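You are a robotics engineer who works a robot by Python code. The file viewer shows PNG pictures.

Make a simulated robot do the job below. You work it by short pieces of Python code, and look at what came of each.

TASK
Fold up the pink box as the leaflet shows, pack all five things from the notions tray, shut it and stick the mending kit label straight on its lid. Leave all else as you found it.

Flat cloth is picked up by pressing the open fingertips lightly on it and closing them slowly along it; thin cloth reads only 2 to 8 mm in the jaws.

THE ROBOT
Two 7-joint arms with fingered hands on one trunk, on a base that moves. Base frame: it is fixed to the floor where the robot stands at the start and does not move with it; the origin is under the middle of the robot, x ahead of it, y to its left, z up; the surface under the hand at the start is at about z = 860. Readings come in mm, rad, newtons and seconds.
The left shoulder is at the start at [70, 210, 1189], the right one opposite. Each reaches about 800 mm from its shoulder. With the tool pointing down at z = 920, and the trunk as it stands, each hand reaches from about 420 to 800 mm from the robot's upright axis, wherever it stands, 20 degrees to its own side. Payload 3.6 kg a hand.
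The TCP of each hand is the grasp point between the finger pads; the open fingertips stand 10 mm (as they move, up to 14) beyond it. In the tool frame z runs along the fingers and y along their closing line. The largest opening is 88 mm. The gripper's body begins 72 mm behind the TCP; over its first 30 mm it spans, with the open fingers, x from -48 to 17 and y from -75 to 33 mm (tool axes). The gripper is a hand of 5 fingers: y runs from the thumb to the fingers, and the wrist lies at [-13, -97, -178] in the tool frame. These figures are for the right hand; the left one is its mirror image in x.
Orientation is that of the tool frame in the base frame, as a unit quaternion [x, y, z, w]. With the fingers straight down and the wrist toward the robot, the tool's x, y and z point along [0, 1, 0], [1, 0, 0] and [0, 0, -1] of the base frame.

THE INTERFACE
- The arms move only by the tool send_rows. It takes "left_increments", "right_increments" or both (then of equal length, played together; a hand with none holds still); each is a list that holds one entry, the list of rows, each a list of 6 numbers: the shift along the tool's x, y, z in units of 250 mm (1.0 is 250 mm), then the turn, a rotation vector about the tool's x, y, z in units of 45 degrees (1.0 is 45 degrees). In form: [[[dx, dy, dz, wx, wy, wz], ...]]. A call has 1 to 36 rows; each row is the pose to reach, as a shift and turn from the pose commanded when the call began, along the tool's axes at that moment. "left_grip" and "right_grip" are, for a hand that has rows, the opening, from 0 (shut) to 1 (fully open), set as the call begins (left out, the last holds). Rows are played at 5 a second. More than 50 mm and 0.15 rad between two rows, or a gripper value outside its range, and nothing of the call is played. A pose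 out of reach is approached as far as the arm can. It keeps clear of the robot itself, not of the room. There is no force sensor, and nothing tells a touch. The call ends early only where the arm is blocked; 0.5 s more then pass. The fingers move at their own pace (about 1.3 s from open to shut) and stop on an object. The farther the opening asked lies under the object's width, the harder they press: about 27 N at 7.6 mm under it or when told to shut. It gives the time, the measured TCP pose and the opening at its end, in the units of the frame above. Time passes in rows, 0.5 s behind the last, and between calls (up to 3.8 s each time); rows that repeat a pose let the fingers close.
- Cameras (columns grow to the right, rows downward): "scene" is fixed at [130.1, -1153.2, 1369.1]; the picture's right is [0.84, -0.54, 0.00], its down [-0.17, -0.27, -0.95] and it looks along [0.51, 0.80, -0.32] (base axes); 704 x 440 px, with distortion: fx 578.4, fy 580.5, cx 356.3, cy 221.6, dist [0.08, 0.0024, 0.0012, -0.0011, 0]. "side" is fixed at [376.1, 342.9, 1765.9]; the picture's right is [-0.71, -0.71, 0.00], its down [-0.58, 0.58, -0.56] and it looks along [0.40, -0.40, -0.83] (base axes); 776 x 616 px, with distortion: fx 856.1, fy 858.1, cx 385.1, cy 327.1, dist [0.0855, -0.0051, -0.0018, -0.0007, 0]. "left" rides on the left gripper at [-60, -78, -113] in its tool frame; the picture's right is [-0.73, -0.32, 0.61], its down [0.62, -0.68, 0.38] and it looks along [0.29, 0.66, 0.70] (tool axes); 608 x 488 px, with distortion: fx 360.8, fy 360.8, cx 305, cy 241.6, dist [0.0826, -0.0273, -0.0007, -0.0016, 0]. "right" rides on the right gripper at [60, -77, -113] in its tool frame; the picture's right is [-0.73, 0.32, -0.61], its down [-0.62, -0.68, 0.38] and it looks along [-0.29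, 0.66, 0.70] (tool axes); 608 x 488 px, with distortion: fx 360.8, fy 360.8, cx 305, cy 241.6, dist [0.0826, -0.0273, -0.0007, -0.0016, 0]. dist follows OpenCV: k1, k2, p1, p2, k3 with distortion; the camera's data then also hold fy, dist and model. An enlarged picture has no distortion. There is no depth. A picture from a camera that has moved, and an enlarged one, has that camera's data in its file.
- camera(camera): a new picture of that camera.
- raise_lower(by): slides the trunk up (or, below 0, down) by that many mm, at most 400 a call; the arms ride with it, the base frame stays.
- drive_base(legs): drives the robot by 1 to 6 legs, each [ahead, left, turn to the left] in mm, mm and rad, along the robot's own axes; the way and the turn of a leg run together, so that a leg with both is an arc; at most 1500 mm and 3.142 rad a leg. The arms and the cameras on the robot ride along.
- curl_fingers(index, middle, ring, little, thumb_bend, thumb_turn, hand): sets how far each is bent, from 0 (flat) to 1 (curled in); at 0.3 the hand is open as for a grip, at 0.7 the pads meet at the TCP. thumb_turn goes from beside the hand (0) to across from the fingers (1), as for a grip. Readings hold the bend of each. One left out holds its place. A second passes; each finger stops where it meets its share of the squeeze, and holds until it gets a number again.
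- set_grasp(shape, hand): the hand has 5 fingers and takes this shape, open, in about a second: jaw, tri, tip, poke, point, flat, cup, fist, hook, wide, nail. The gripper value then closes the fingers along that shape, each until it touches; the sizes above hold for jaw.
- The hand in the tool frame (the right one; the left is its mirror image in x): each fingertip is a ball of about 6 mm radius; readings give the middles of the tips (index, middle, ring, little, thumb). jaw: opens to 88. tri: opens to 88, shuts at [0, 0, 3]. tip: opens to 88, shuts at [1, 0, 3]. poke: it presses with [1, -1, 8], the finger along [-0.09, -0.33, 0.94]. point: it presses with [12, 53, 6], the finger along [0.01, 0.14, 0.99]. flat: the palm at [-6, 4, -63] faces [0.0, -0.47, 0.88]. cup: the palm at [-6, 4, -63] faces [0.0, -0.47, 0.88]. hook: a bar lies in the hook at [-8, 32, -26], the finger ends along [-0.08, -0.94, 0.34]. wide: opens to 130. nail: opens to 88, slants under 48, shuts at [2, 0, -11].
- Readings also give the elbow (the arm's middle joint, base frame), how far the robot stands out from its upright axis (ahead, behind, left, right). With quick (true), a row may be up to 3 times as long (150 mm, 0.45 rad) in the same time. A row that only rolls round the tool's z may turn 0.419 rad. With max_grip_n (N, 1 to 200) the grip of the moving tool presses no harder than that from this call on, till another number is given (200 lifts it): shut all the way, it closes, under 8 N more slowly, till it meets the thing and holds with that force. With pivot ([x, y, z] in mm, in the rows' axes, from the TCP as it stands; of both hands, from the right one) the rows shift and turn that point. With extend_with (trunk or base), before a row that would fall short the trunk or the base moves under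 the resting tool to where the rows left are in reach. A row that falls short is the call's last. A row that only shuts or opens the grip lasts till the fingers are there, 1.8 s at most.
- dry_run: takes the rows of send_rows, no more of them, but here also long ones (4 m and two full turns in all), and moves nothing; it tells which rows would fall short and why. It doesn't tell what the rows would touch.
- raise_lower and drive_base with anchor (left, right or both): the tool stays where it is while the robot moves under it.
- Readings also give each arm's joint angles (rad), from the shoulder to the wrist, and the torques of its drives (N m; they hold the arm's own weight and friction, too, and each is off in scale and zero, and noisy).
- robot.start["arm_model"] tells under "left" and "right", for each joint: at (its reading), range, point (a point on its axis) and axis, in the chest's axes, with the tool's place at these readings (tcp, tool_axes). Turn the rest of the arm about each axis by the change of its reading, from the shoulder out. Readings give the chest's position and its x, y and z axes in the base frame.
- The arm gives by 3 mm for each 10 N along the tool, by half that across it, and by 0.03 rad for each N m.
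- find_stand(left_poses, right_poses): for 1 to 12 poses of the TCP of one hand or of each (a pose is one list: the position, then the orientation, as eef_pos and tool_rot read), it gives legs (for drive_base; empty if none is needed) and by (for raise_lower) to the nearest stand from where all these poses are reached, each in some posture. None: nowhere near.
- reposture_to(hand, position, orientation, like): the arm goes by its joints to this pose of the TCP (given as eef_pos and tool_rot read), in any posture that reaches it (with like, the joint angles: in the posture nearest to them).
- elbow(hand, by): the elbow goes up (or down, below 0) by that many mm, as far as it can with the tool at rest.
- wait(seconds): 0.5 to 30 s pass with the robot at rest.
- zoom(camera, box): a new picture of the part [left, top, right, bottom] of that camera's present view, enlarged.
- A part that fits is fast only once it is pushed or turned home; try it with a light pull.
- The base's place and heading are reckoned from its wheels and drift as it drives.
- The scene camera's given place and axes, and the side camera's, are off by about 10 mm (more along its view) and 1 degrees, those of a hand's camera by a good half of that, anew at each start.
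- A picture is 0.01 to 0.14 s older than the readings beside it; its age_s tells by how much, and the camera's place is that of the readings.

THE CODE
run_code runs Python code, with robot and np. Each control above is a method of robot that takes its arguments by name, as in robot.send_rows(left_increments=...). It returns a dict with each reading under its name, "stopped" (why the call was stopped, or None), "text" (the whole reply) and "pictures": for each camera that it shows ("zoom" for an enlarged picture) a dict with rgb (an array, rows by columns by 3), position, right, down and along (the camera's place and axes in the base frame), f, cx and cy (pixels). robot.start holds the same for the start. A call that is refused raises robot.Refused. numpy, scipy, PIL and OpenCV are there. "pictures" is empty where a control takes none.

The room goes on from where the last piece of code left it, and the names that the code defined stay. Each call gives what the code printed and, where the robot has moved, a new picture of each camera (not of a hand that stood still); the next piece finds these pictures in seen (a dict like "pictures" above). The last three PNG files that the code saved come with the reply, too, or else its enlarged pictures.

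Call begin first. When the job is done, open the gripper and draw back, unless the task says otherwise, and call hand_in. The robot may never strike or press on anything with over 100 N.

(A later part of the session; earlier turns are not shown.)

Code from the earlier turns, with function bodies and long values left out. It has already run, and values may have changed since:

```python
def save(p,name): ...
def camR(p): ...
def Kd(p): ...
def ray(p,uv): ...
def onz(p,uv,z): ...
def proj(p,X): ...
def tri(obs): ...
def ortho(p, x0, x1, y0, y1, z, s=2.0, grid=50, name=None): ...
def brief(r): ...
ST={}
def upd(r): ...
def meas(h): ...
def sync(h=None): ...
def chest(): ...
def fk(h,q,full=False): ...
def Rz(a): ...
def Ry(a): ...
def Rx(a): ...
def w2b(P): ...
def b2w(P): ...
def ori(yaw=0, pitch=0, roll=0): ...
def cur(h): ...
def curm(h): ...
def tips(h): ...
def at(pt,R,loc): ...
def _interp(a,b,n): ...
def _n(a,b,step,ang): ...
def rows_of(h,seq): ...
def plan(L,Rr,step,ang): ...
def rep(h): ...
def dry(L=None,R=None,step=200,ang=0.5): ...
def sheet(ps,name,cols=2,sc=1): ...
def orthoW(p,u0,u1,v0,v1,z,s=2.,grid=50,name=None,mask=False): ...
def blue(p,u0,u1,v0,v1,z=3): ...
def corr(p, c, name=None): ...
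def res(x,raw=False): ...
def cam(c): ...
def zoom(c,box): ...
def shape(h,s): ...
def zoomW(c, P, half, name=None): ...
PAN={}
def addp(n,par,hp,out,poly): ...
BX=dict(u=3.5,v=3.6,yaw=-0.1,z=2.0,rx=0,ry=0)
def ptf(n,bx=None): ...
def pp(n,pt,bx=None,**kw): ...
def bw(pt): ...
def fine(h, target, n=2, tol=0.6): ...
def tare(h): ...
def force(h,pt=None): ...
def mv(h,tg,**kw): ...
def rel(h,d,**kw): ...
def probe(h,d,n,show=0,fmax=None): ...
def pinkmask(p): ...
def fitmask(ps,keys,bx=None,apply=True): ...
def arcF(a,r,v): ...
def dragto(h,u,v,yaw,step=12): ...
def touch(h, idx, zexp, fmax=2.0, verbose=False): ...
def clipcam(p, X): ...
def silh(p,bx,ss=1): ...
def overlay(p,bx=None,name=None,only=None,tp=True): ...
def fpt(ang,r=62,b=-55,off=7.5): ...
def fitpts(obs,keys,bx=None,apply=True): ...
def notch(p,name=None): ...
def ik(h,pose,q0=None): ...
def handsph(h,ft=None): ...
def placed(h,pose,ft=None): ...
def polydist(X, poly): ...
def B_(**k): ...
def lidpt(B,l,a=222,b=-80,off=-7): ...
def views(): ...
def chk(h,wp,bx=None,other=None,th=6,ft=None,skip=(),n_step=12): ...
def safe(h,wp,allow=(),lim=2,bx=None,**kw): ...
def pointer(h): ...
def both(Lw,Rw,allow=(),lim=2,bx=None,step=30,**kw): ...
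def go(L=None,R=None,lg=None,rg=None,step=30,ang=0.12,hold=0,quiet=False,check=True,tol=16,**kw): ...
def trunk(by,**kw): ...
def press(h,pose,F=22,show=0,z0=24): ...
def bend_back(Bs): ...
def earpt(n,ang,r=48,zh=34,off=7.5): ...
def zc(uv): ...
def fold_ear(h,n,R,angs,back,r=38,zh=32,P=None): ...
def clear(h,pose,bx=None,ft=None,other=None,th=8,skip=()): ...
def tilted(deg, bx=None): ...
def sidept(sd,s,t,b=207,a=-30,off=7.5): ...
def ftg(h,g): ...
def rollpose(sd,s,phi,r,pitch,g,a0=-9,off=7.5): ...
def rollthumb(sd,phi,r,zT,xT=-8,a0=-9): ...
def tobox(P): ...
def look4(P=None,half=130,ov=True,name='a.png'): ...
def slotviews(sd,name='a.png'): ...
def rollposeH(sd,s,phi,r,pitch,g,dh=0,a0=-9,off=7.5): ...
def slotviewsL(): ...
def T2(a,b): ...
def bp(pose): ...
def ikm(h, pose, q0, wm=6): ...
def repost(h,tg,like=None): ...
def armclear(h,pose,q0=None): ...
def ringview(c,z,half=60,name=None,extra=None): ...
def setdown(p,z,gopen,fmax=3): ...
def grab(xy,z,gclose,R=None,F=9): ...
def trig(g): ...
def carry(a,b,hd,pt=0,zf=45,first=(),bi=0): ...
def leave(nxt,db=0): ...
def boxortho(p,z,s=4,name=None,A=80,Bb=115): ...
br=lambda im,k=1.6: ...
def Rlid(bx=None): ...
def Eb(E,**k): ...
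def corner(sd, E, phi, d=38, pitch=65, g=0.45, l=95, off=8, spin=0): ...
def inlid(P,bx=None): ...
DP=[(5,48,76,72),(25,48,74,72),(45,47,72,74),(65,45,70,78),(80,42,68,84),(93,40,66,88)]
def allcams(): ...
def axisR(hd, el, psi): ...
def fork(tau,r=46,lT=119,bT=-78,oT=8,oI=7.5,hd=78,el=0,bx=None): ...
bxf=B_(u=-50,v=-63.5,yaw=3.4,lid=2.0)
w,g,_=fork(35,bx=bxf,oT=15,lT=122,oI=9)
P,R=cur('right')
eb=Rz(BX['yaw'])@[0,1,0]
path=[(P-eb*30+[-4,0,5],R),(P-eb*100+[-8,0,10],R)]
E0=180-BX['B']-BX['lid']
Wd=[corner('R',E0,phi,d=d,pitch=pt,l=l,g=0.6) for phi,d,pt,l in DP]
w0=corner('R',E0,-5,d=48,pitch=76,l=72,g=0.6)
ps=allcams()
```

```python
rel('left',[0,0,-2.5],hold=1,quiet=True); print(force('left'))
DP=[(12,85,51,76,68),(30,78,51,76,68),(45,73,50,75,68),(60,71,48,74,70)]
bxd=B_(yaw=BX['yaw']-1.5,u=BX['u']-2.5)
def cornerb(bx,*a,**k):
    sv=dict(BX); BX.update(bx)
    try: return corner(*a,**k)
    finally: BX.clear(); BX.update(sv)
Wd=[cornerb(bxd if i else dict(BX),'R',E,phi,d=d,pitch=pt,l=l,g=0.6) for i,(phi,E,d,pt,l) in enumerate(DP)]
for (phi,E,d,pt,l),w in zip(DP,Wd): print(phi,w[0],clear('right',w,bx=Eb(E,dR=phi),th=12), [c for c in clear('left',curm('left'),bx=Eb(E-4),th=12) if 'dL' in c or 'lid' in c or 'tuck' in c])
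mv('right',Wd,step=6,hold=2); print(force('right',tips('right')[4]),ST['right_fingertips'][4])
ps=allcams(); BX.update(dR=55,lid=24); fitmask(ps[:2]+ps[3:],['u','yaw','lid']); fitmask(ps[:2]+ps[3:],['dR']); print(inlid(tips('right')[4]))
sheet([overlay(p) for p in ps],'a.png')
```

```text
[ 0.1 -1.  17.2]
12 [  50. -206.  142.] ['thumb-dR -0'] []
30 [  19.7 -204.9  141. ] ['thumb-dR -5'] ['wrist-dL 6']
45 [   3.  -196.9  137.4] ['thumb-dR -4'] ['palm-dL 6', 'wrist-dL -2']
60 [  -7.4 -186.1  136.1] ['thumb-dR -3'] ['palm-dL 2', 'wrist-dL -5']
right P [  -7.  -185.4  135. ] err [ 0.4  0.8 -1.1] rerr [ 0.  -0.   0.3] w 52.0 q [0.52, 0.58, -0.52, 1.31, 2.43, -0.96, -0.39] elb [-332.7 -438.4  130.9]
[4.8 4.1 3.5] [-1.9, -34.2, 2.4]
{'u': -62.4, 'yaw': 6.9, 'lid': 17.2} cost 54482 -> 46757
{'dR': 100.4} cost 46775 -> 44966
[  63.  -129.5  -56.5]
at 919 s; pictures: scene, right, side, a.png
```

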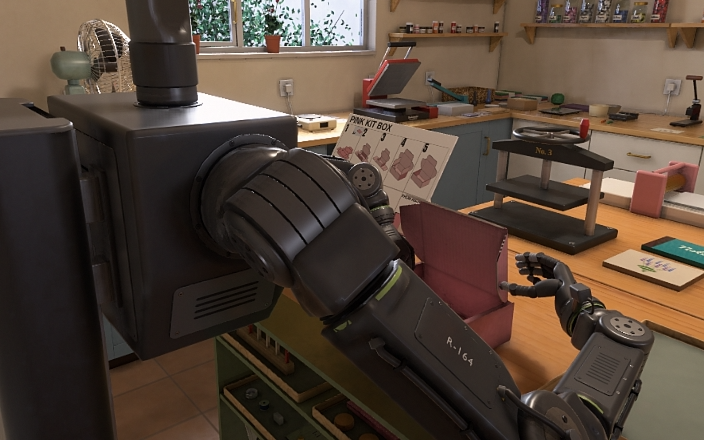

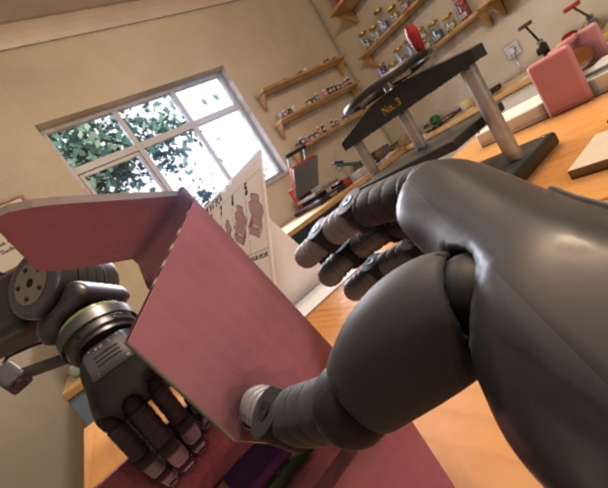

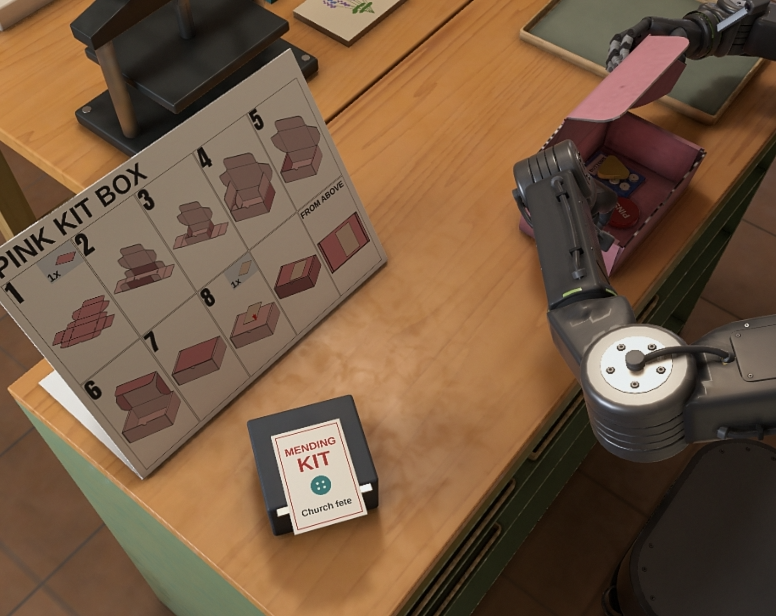

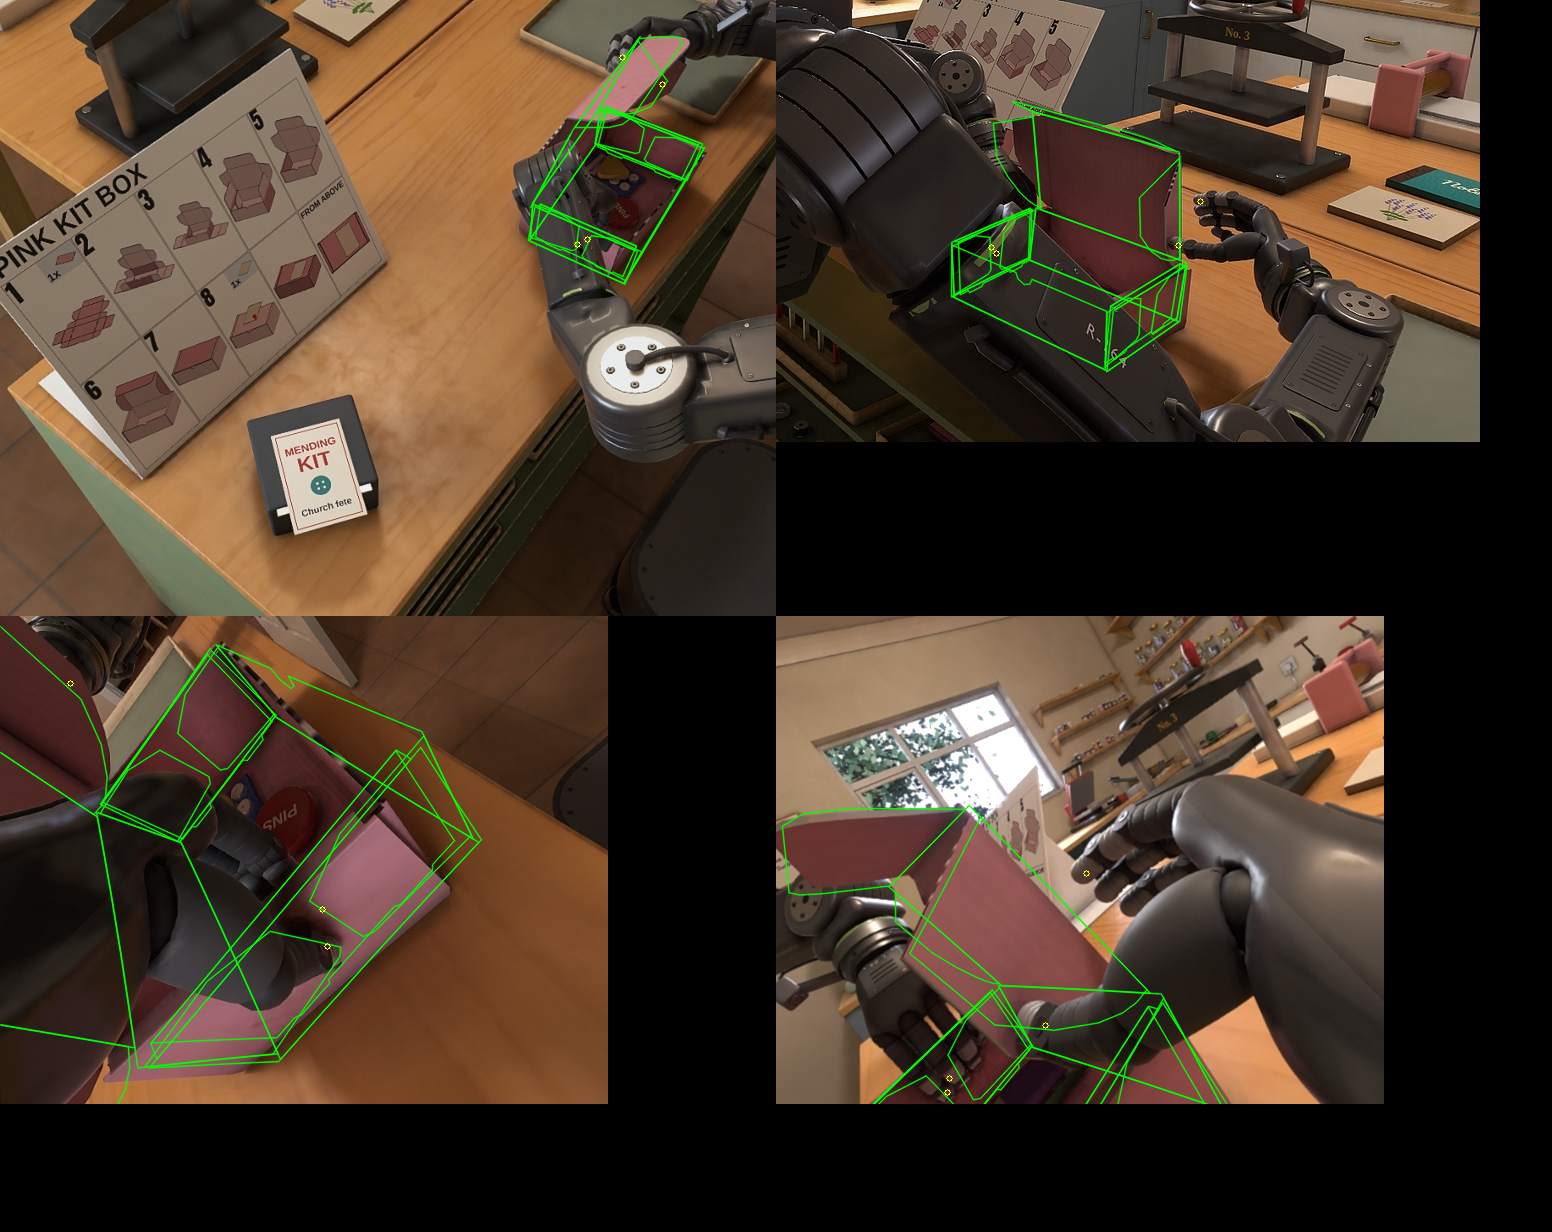

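```python
BX.update(u=-52,v=-64.5,yaw=0.5,lid=21,dR=60)
print(BX)
import inspect
```

```text
{'u': -52, 'v': -64.5, 'yaw': 0.5, 'z': 2.0, 'rx': 0, 'ry': 0, 'F': 85, 'B': 84.2, 'lid': 21, 'tuck': 52.7, 'eFL': 90, 'eBL': 94, 'sL': 89, 'tL': 80, 'iL': 99, 'dL': 5.4, 'eFR': 92.0, 'eBR': 85.2, 'sR': 89, 'tR': 80, 'iR': 99, 'dR': 60}
at 919 s; pictures: none, as the robot has not moved
```

```python
ps=look4(bw([130,-100,140]),170,ov=['lid','dR','tuck','dL','B'] )
sheet(ps,'b.png')
rep('left');rep('right')
print(inlid(tips('right')))
print(list(PAN))
```

```text
left P [-74.5  37.4  41.6] err [ 0.3 -0.6  7.3] rerr [-0.2 -0.7 -0.5] w 2.7 q [1.15, 0.78, -1.4, 1.65, 1.79, -1.05, -0.99] elb [-266.2  331.7  256.8]
right P [  -7.  -185.4  135. ] err [ 0.4  0.8 -1.1] rerr [ 0.  -0.   0.3] w 52.0 q [0.52, 0.58, -0.52, 1.31, 2.43, -0.96, -0.39] elb [-332.7 -438.4  130.9]
[[  77.2 -109.9   14.8]
 [  63.1 -110.3   15.3]
 [  48.9 -112.5   18.7]
 [  36.4 -121.8   24.2]
 [  65.6 -127.8  -48.3]]
['base', 'F', 'B', 'lid', 'tuck', 'eFL', 'eBL', 'sL', 'tL', 'iL', 'dL', 'eFR', 'eBR', 'sR', 'tR', 'iR', 'dR']
at 919 s; pictures: a.png, b.png
```

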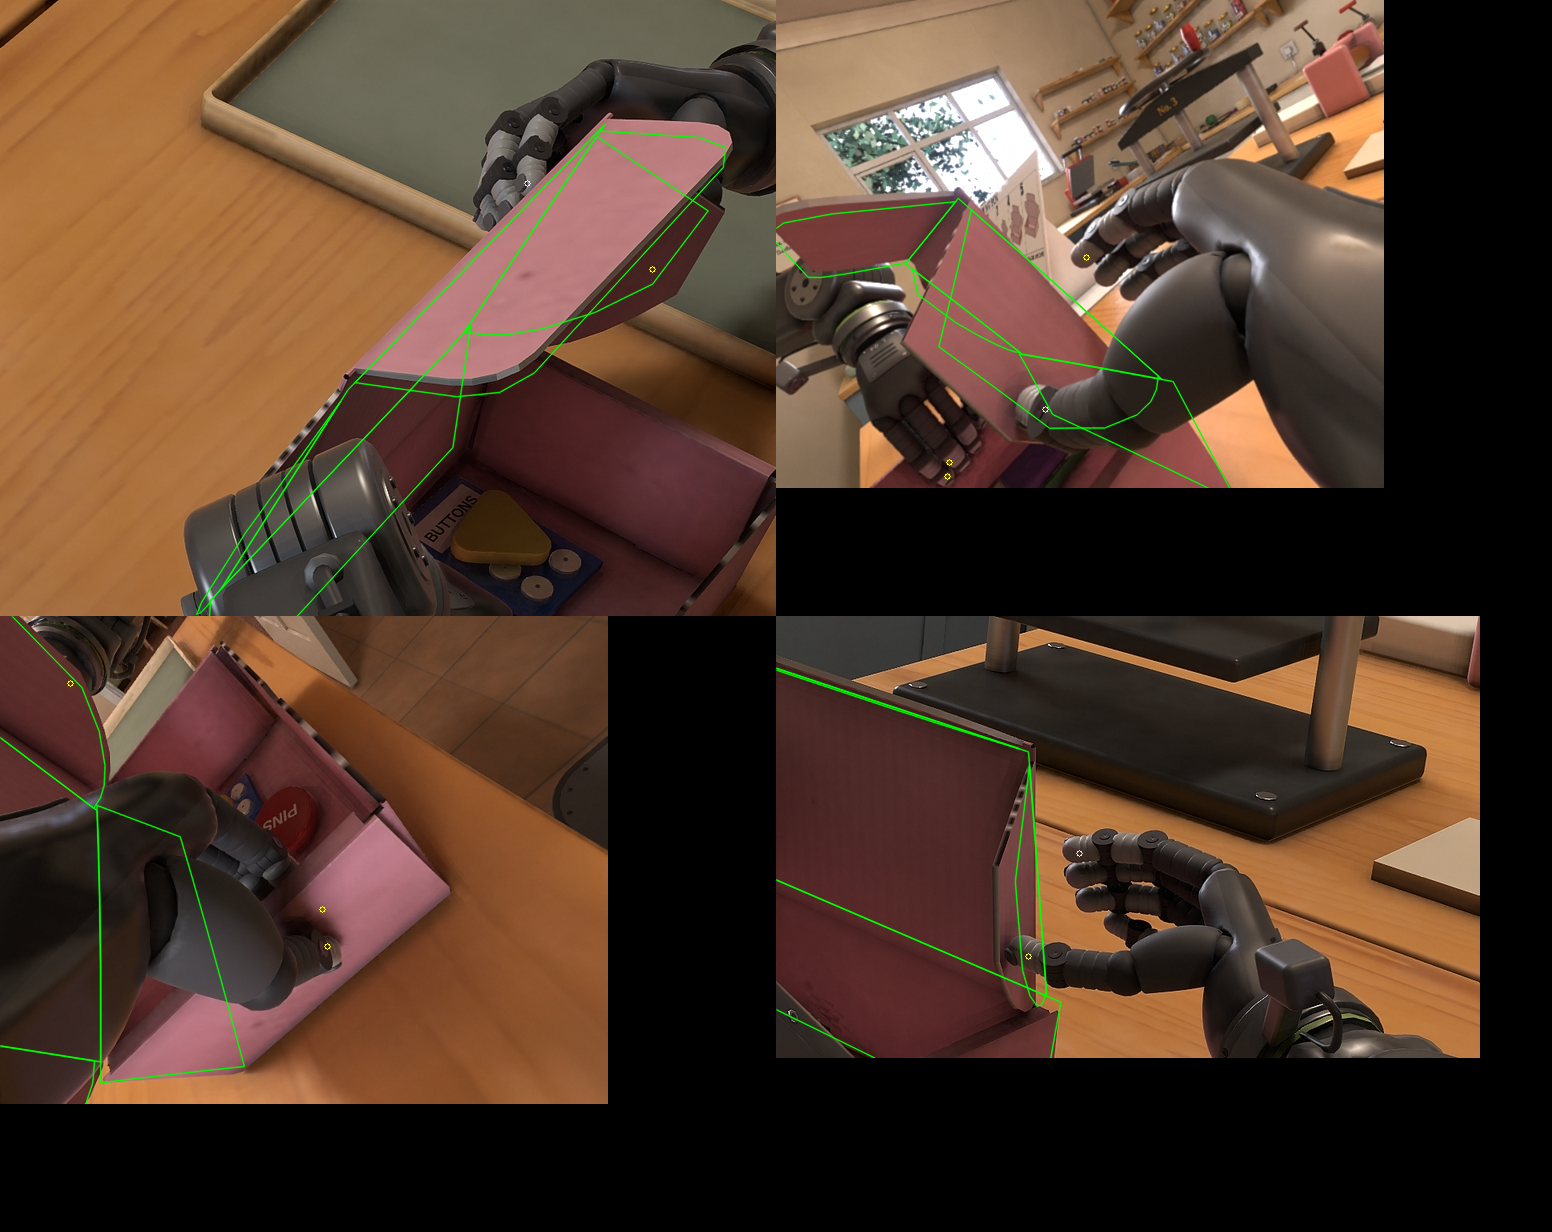

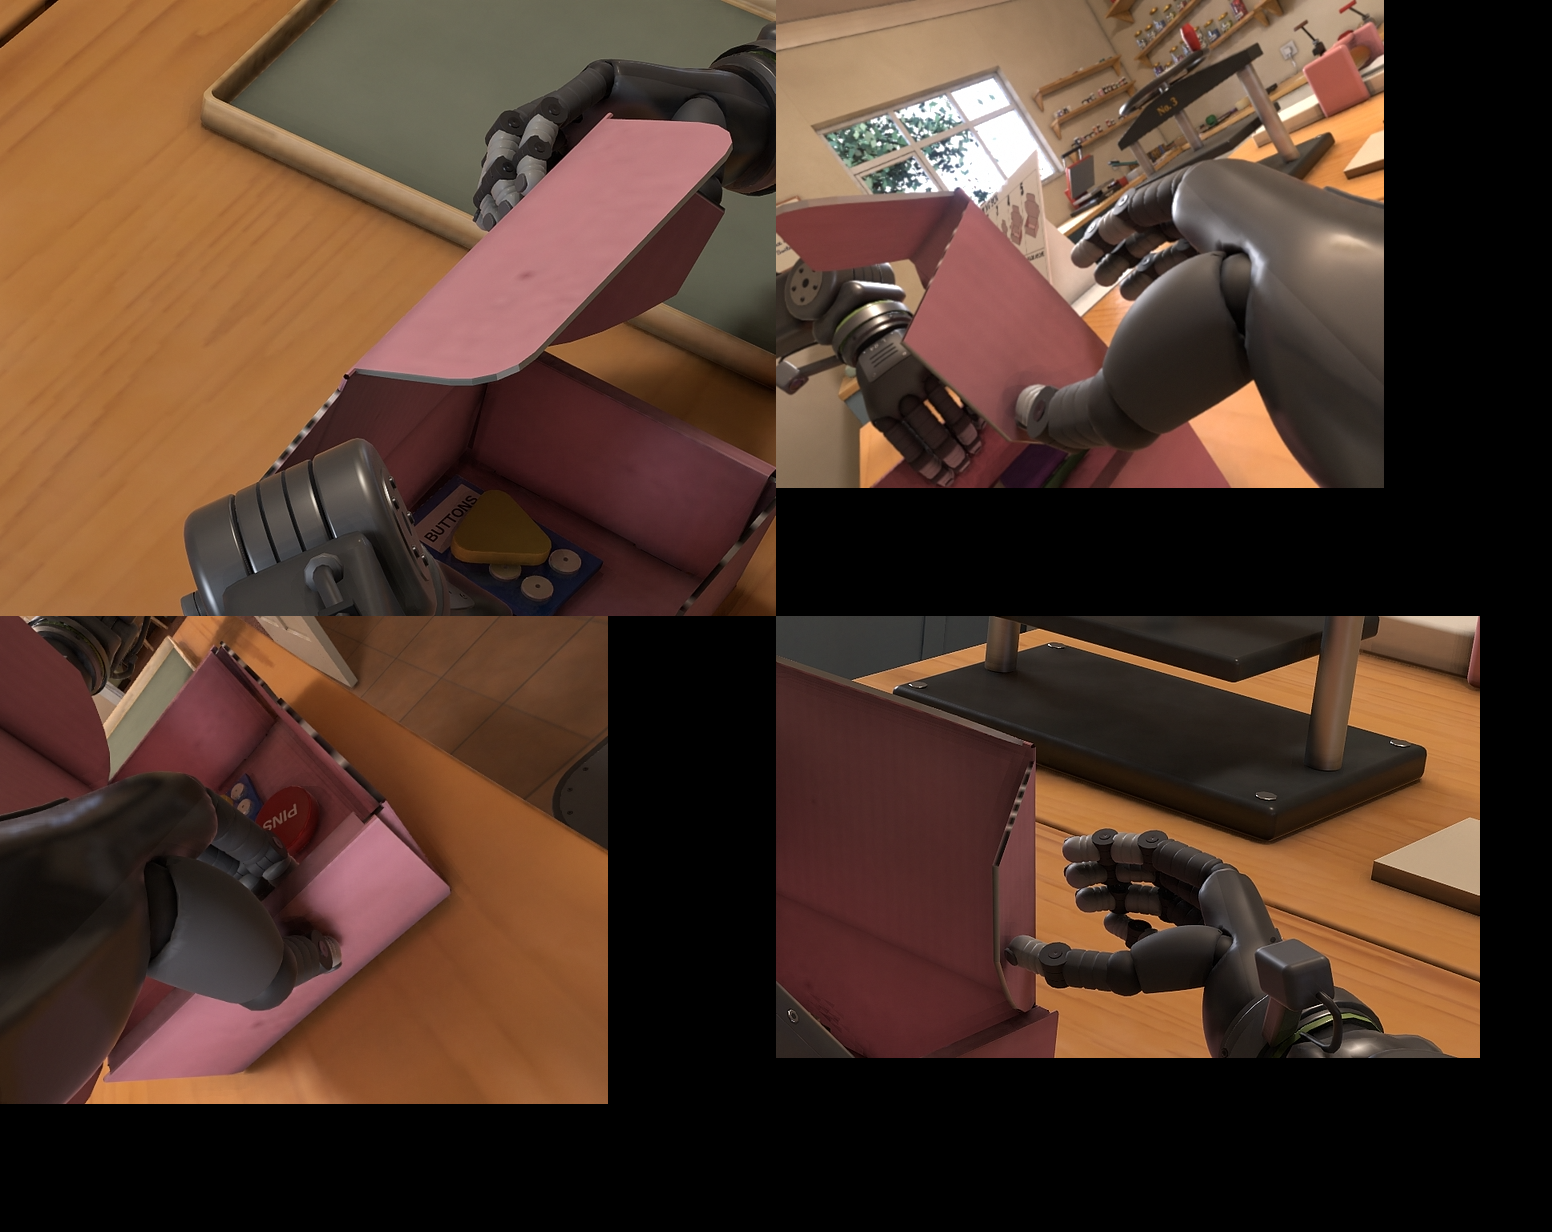

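```python
sd_,rt_,lf_,sc_=ps
obs=[(sd_,'dR',(247,-157),(723,209)),(sd_,'dR',(200,-157),(678,287)),(sd_,'lid',(275,-97),(610,116)),(sd_,'lid',(275,97),(347,376)),
(rt_,'dR',(247,-157),(906-776,346)),(rt_,'dR',(200,-157),(985-776,421)),(rt_,'lid',(275,-97),(958-776,191)),
(sc_,'dR',(247,-157),(997-776,865-616)),(sc_,'dR',(200,-157),(1000-776,965-616)),(sc_,'lid',(275,-97),(1033-776,746-616)),(sc_,'B',(139,-100),(1057-776,1011-616))]
print(PAN['B'][3], PAN['sR'][3])
fitpts(obs[:-1],['u','v','yaw','lid','dR'],apply=False)
fitpts(obs[:-1],['lid','dR'],apply=False)
fitpts(obs[:-1],['lid','dR','yaw'],apply=False)
print(b2w(tri([(sd_,(723,209)),(rt_,(130,346)),(sc_,(221,249))])[0]),b2w(tri([(sd_,(678,287)),(rt_,(209,421)),(sc_,(224,349))])[0]),b2w(tri([(sd_,(610,116)),(rt_,(182,191)),(sc_,(257,130))])[0]))
print(pp('dR',[247,-157,0]),pp('dR',[200,-157,0]),pp('lid',[275,-97,0]))
```

```text
[[  69.5 -105.     0. ]
 [ 139.5 -105.     0. ]
 [ 139.5  105.     0. ]
 [  69.5  105.     0. ]] [[ -71.  -108.     0. ]
 [  71.  -108.     0. ]
 [  71.  -177.5    0. ]
 [ -71.  -177.5    0. ]]
{'u': -64.5, 'v': -66.3, 'yaw': -0.2, 'lid': 15.0, 'dR': 66.2} res mm [0.4, 1.0, 0.7, 0.4, 2.0, 9.9, 1.3, 0.8, 1.8, 0.2]
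{'lid': 19.4, 'dR': 68.9} res mm [9.8, 12.9, 5.2, 3.8, 7.0, 17.1, 2.6, 3.4, 1.6, 0.8]
{'lid': 17.2, 'dR': 64.4, 'yaw': -4.5} res mm [2.1, 3.3, 0.7, 13.3, 0.9, 12.6, 0.3, 2.7, 1.1, 2.1]
[ -59.3 -186.9  168.3] [ -53.7 -186.5  126.2] [  -9.8 -163.4  204.9]
[ -52.6 -191.5  161.8] [ -40.3 -191.4  116.4] [ -10.1 -161.1  202.4]
at 919 s; pictures: none, as the robot has not moved
```

```python
b1=B_(u=-64.5,v=-66.3,yaw=-0.2,lid=15,dR=66)
pa=[zoomW('side',bw([0,0,60]),220),zoomW('scene',bw([0,0,80]),220)]
only=['F','sL','sR','lid','dR','dL','tuck']
sheet([overlay(pa[0],b1,only=only),overlay(pa[1],b1,only=only),overlay(pa[0],only=only),overlay(pa[1],only=only)],'a.png')
sheet([overlay(lf_,b1,only=only),overlay(rt_,b1,only=only)],'b.png')
```

```text
at 919 s; pictures: a.png, b.png
```

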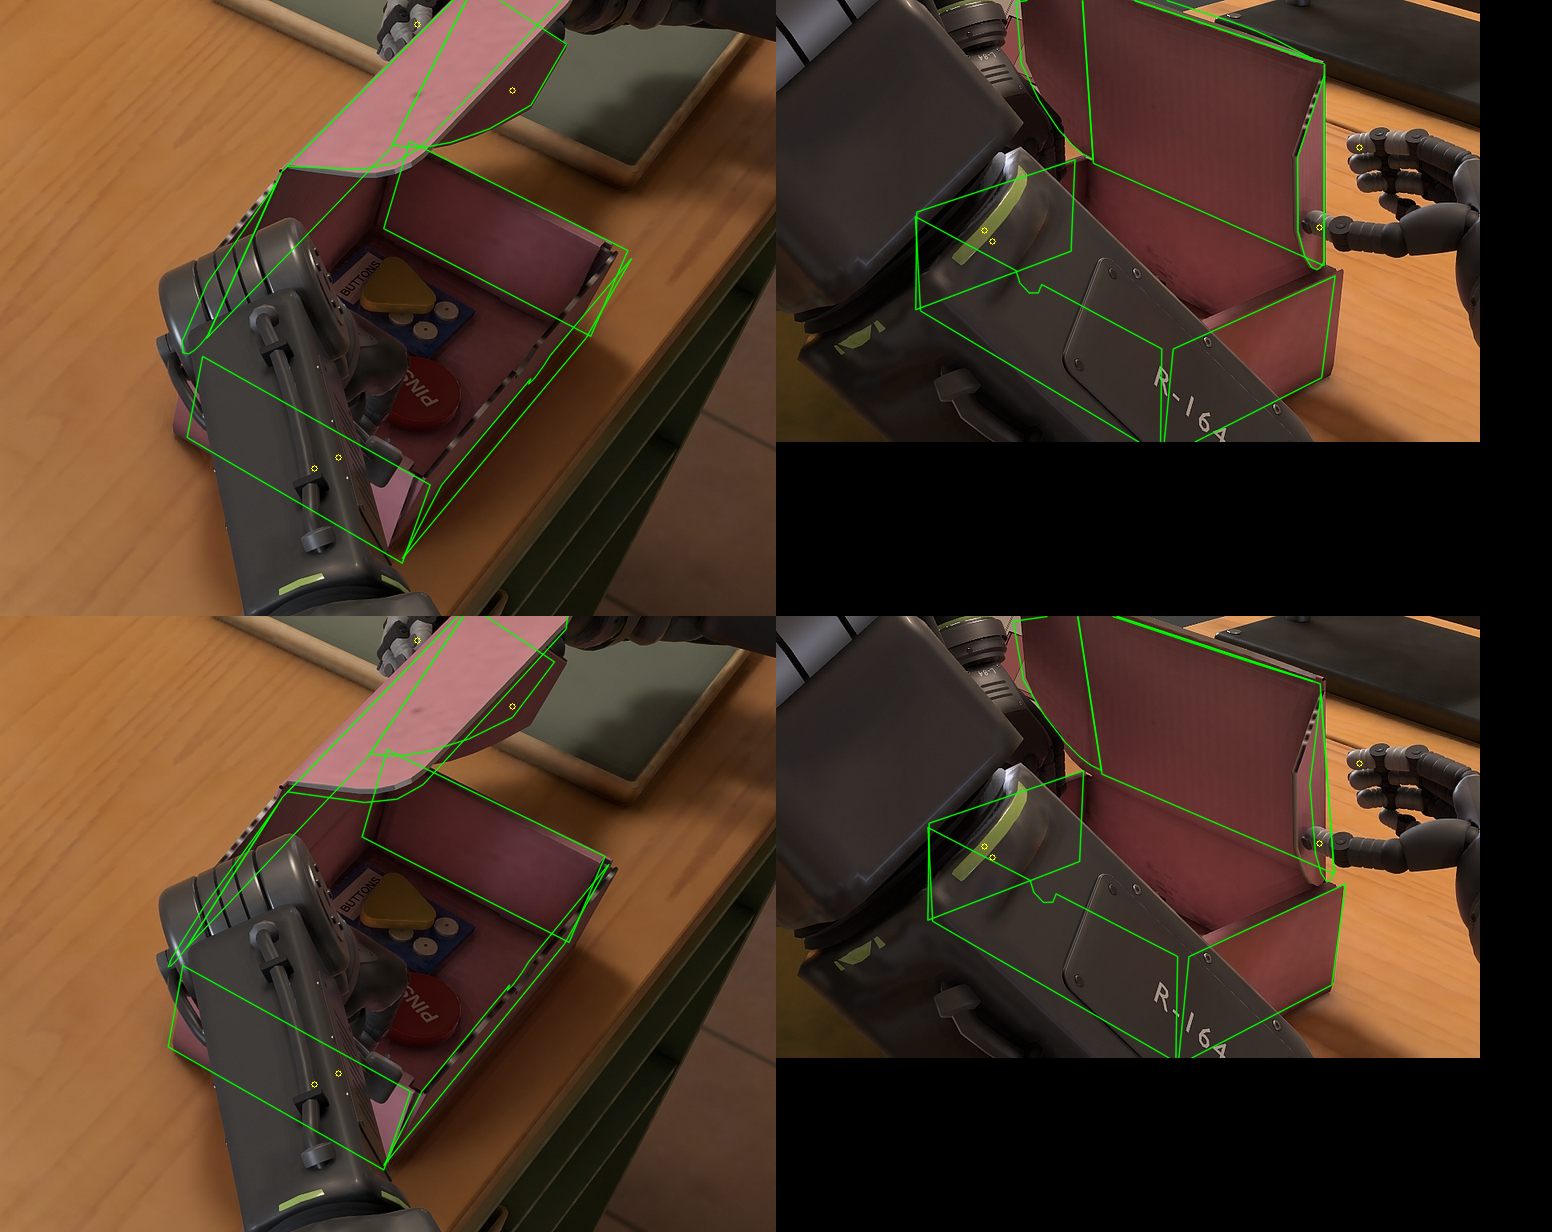

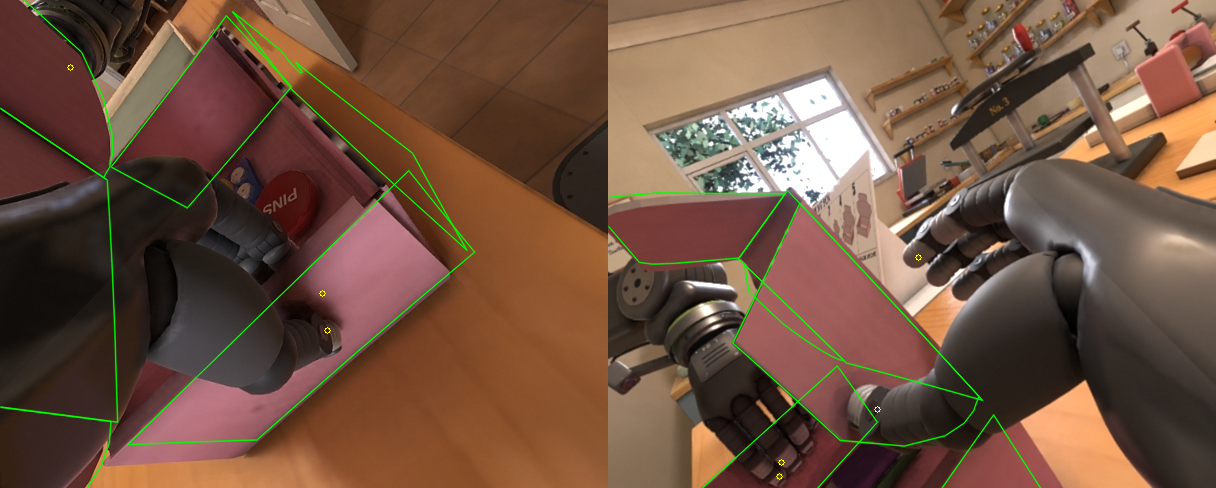

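```python
obs2=[o for o in obs[:-1] if not(o[0] is rt_ and o[2]==(200,-157))]+[(lf_,'sL',(-71,108),(449,274)),(lf_,'sL',(71,108),(247,455)),(lf_,'sL',(71,177.5),(105,465)),(pa[1],'sR',(71,-108),(1333-776,375)),(pa[1],'sR',(71,-177.5),(1343-776,270))]
fitpts(obs2,['u','v','yaw','B','lid','dR'])
sheet([overlay(pa[0],only=only),overlay(pa[1],only=only),overlay(lf_,only=only),overlay(rt_,only=only)],'a.png')
print(inlid(tips('right')))
R,t=ptf('dR',BX); print((tips('right')[4]-t)@R)
```

```text
{'u': -52.2, 'v': -65.8, 'yaw': -0.6, 'B': 93.1, 'lid': 6.7, 'dR': 65.4} res mm [0.2, 1.2, 0.3, 0.9, 1.6, 1.8, 1.3, 1.5, 0.4, 1.2, 3.8, 0.6, 2.2, 2.1]
[[  75.8 -107.2   20.4]
 [  61.8 -107.5   22.2]
 [  48.  -109.6   27. ]
 [  36.  -118.7   33.8]
 [  58.2 -126.2  -41. ]]
[ 197.7 -146.5   -9.5]
at 919 s; pictures: a.png
```

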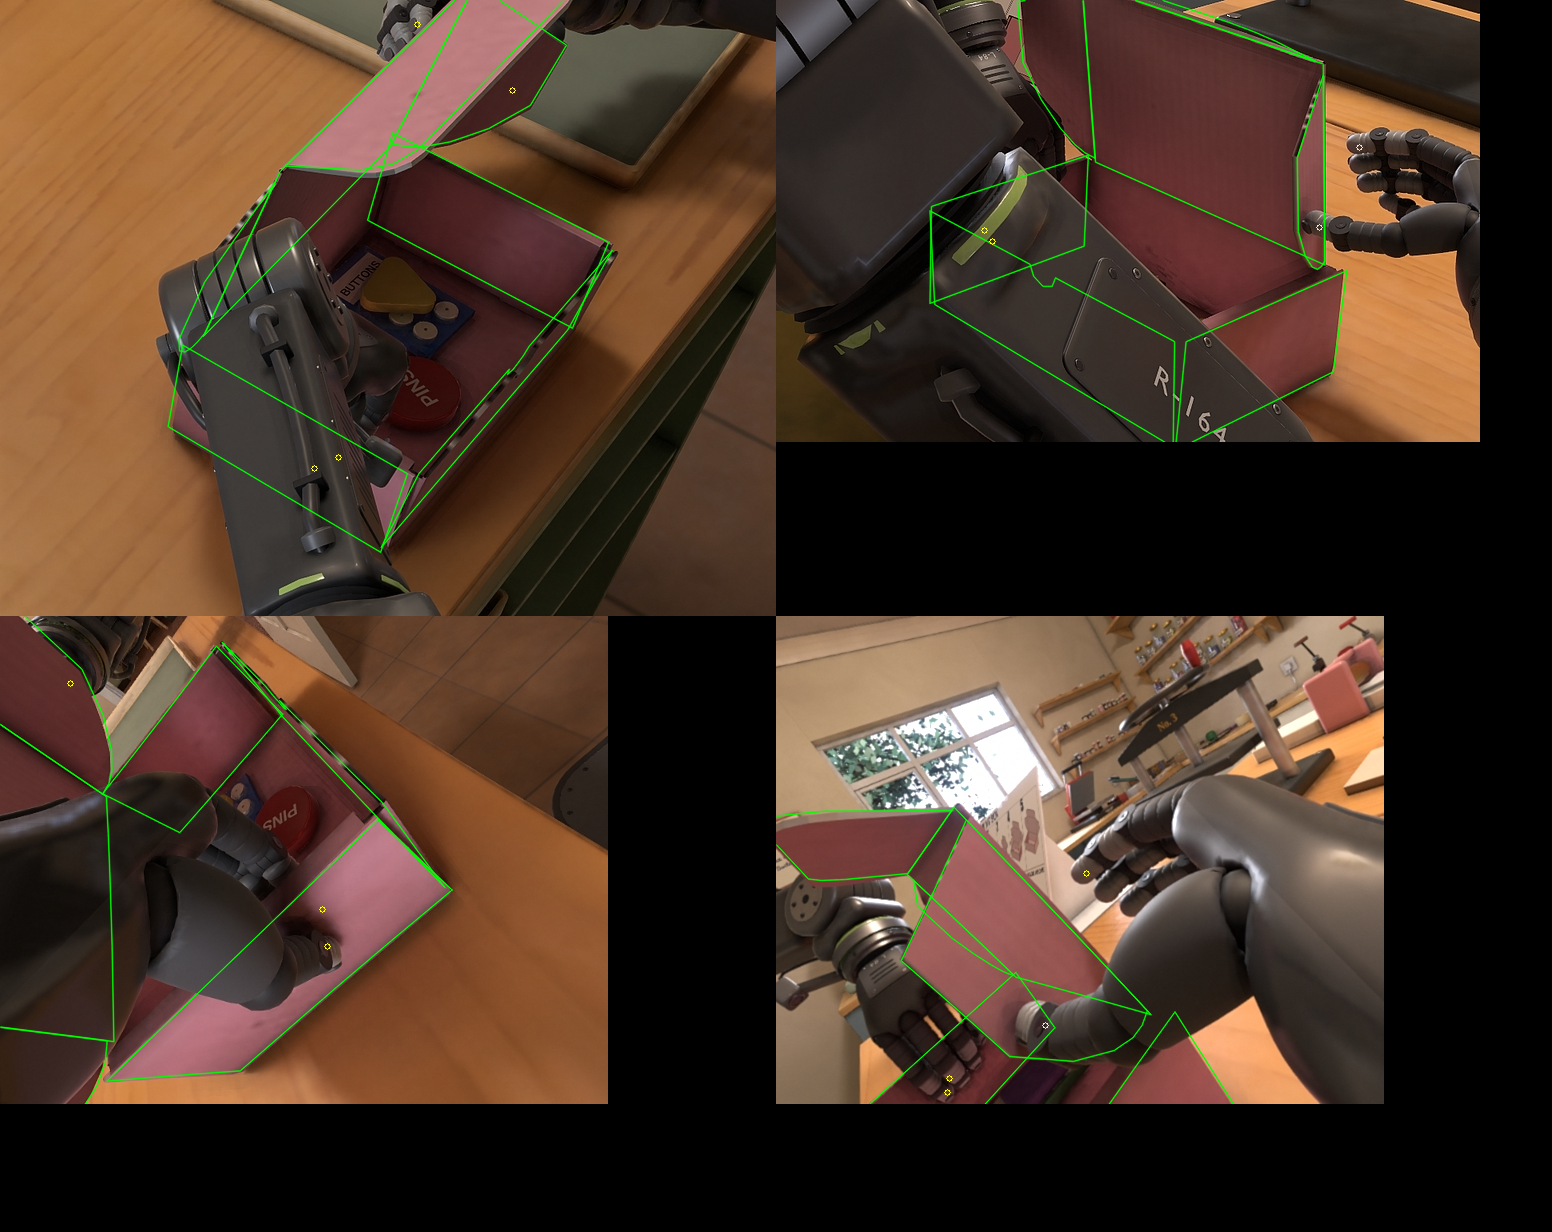

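```python
E0=180-BX['B']-BX['lid']; print(E0)
bxr=B_(B=84.2,lid=10)
wps=[corner('R',E0,ph,d,pt,0.6,l,off=9) for ph,d,pt,l in [(76,44,69,60),(86,39,68,62)]]
for w,ph in zip(wps,(76,86)):
    T=w[0]+w[1]@ftg('right',0.6)[4]
    print(w[0],inlid(T),inlid(T,bxr),clear('right',w,B_(dR=ph),th=5),clear('right',w,dict(bxr,dR=ph),th=5))
go(R=wps,step=6)
ps=look4(bw([100,-100,140]),170,ov=False)
```

```text
80.2
[  -6.7 -172.7  129.5] [  60.  -116.4  -40.5] [  56.8 -116.4  -57. ] ['thumb-dR 1'] ['idx-lid -5', 'mid-lid -4', 'ring-lid -0', 'idx-dR -2', 'mid-dR -2', 'ring-dR 0', 'thumb-dR -2']
[  -4.9 -164.5  131.8] [  62.  -108.7  -38.3] [  59.  -108.7  -55. ] ['thumb-dR 1'] ['idx-lid -3', 'mid-lid -2', 'ring-lid 2', 'idx-dR 5', 'thumb-dR -0']
right P [  -5.8 -161.8  130.3] err [-0.9  2.7 -1.5] rerr [ 0.  -0.   0.2] w 53.5 q [0.61, 0.55, -0.62, 1.24, 2.39, -1.0, -0.22] elb [-311.9 -429.1  141.8]
at 920 s; pictures: scene, right, side, a.png
```

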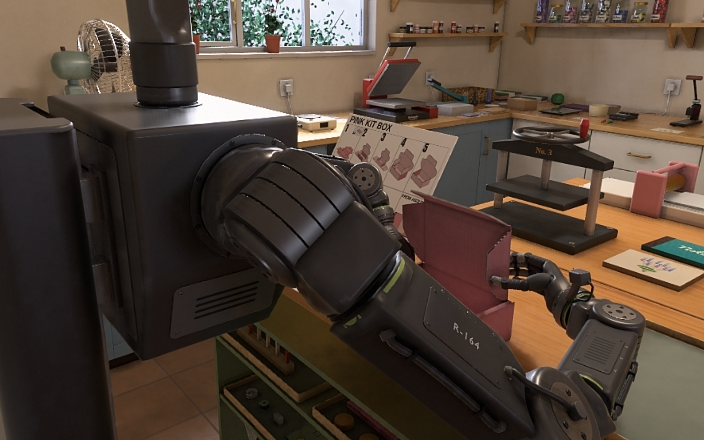

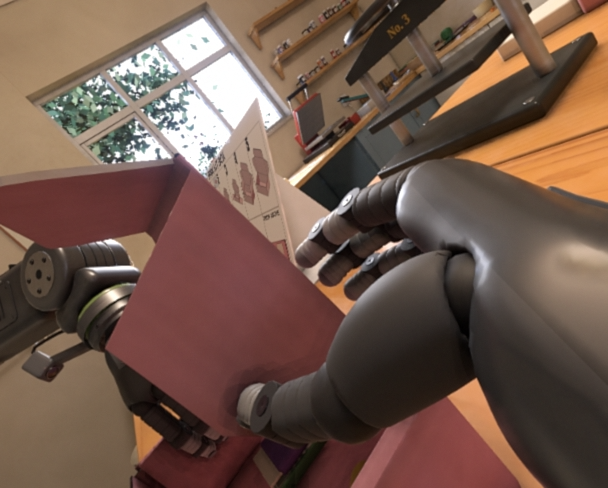

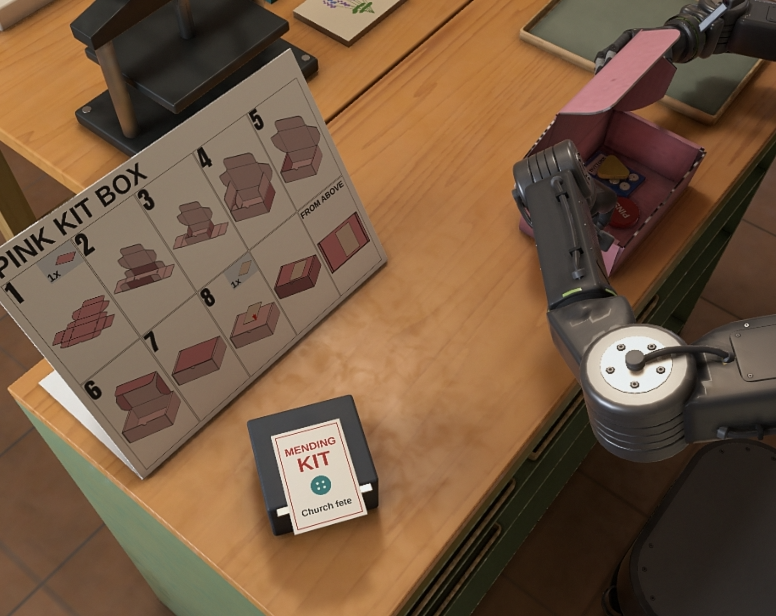

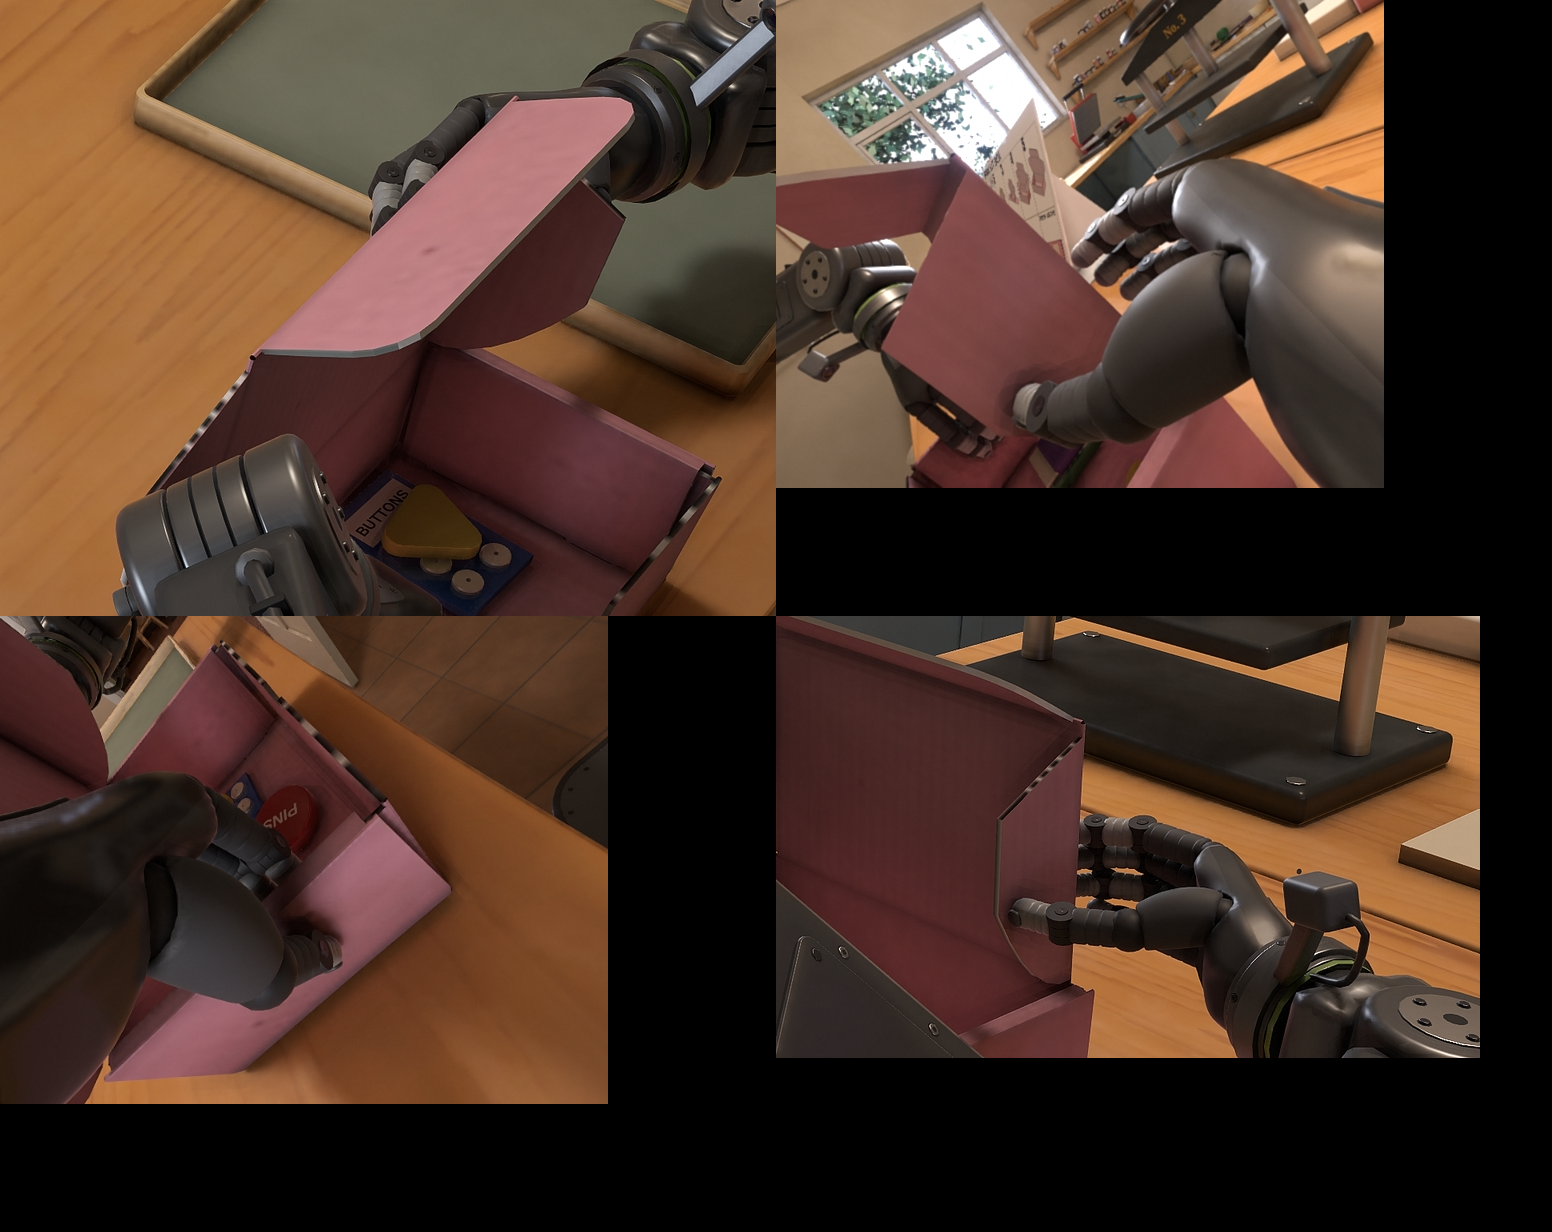

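```python
sd_,rt_,lf_,sc_=ps
obs=[(sd_,'dR',(247,-157),(624,219)),(sd_,'dR',(200,-157),(588,304)),(sd_,'lid',(275,-97),(516,97)),(sd_,'lid',(275,97),(253,356)),
(rt_,'dR',(247,-157),(884-776,347)),(rt_,'lid',(275,-97),(954-776,158)),
(sc_,'dR',(247,-157),(999-776,819-616)),(sc_,'dR',(200,-157),(997-776,917-616)),(sc_,'lid',(275,-97),(1082-776,722-616)),
(lf_,'sL',(-71,108),(449,274)),(lf_,'sL',(71,108),(247,455)),(lf_,'sL',(71,177.5),(105,465))]
fitpts(obs,['u','v','yaw','B','lid','dR'])
sheet([overlay(p,only=only) for p in ps],'a.png')
print(inlid(tips('right')))
R,t=ptf('dR',BX); print((tips('right')[4]-t)@R)
```

```text
{'u': -50.7, 'v': -65.9, 'yaw': -0.2, 'B': 95.9, 'lid': -1.8, 'dR': 87.4} res mm [0.3, 0.9, 0.7, 0.5, 2.0, 1.1, 1.1, 1.0, 1.4, 0.7, 4.1, 0.3]
[[  68.2  -81.    15. ]
 [  54.1  -81.4   16.1]
 [  40.   -83.3   20.2]
 [  27.8  -91.9   27.1]
 [  56.7 -105.5  -45.4]]
[ 196.2 -142.8   -6.5]
at 920 s; pictures: a.png
```

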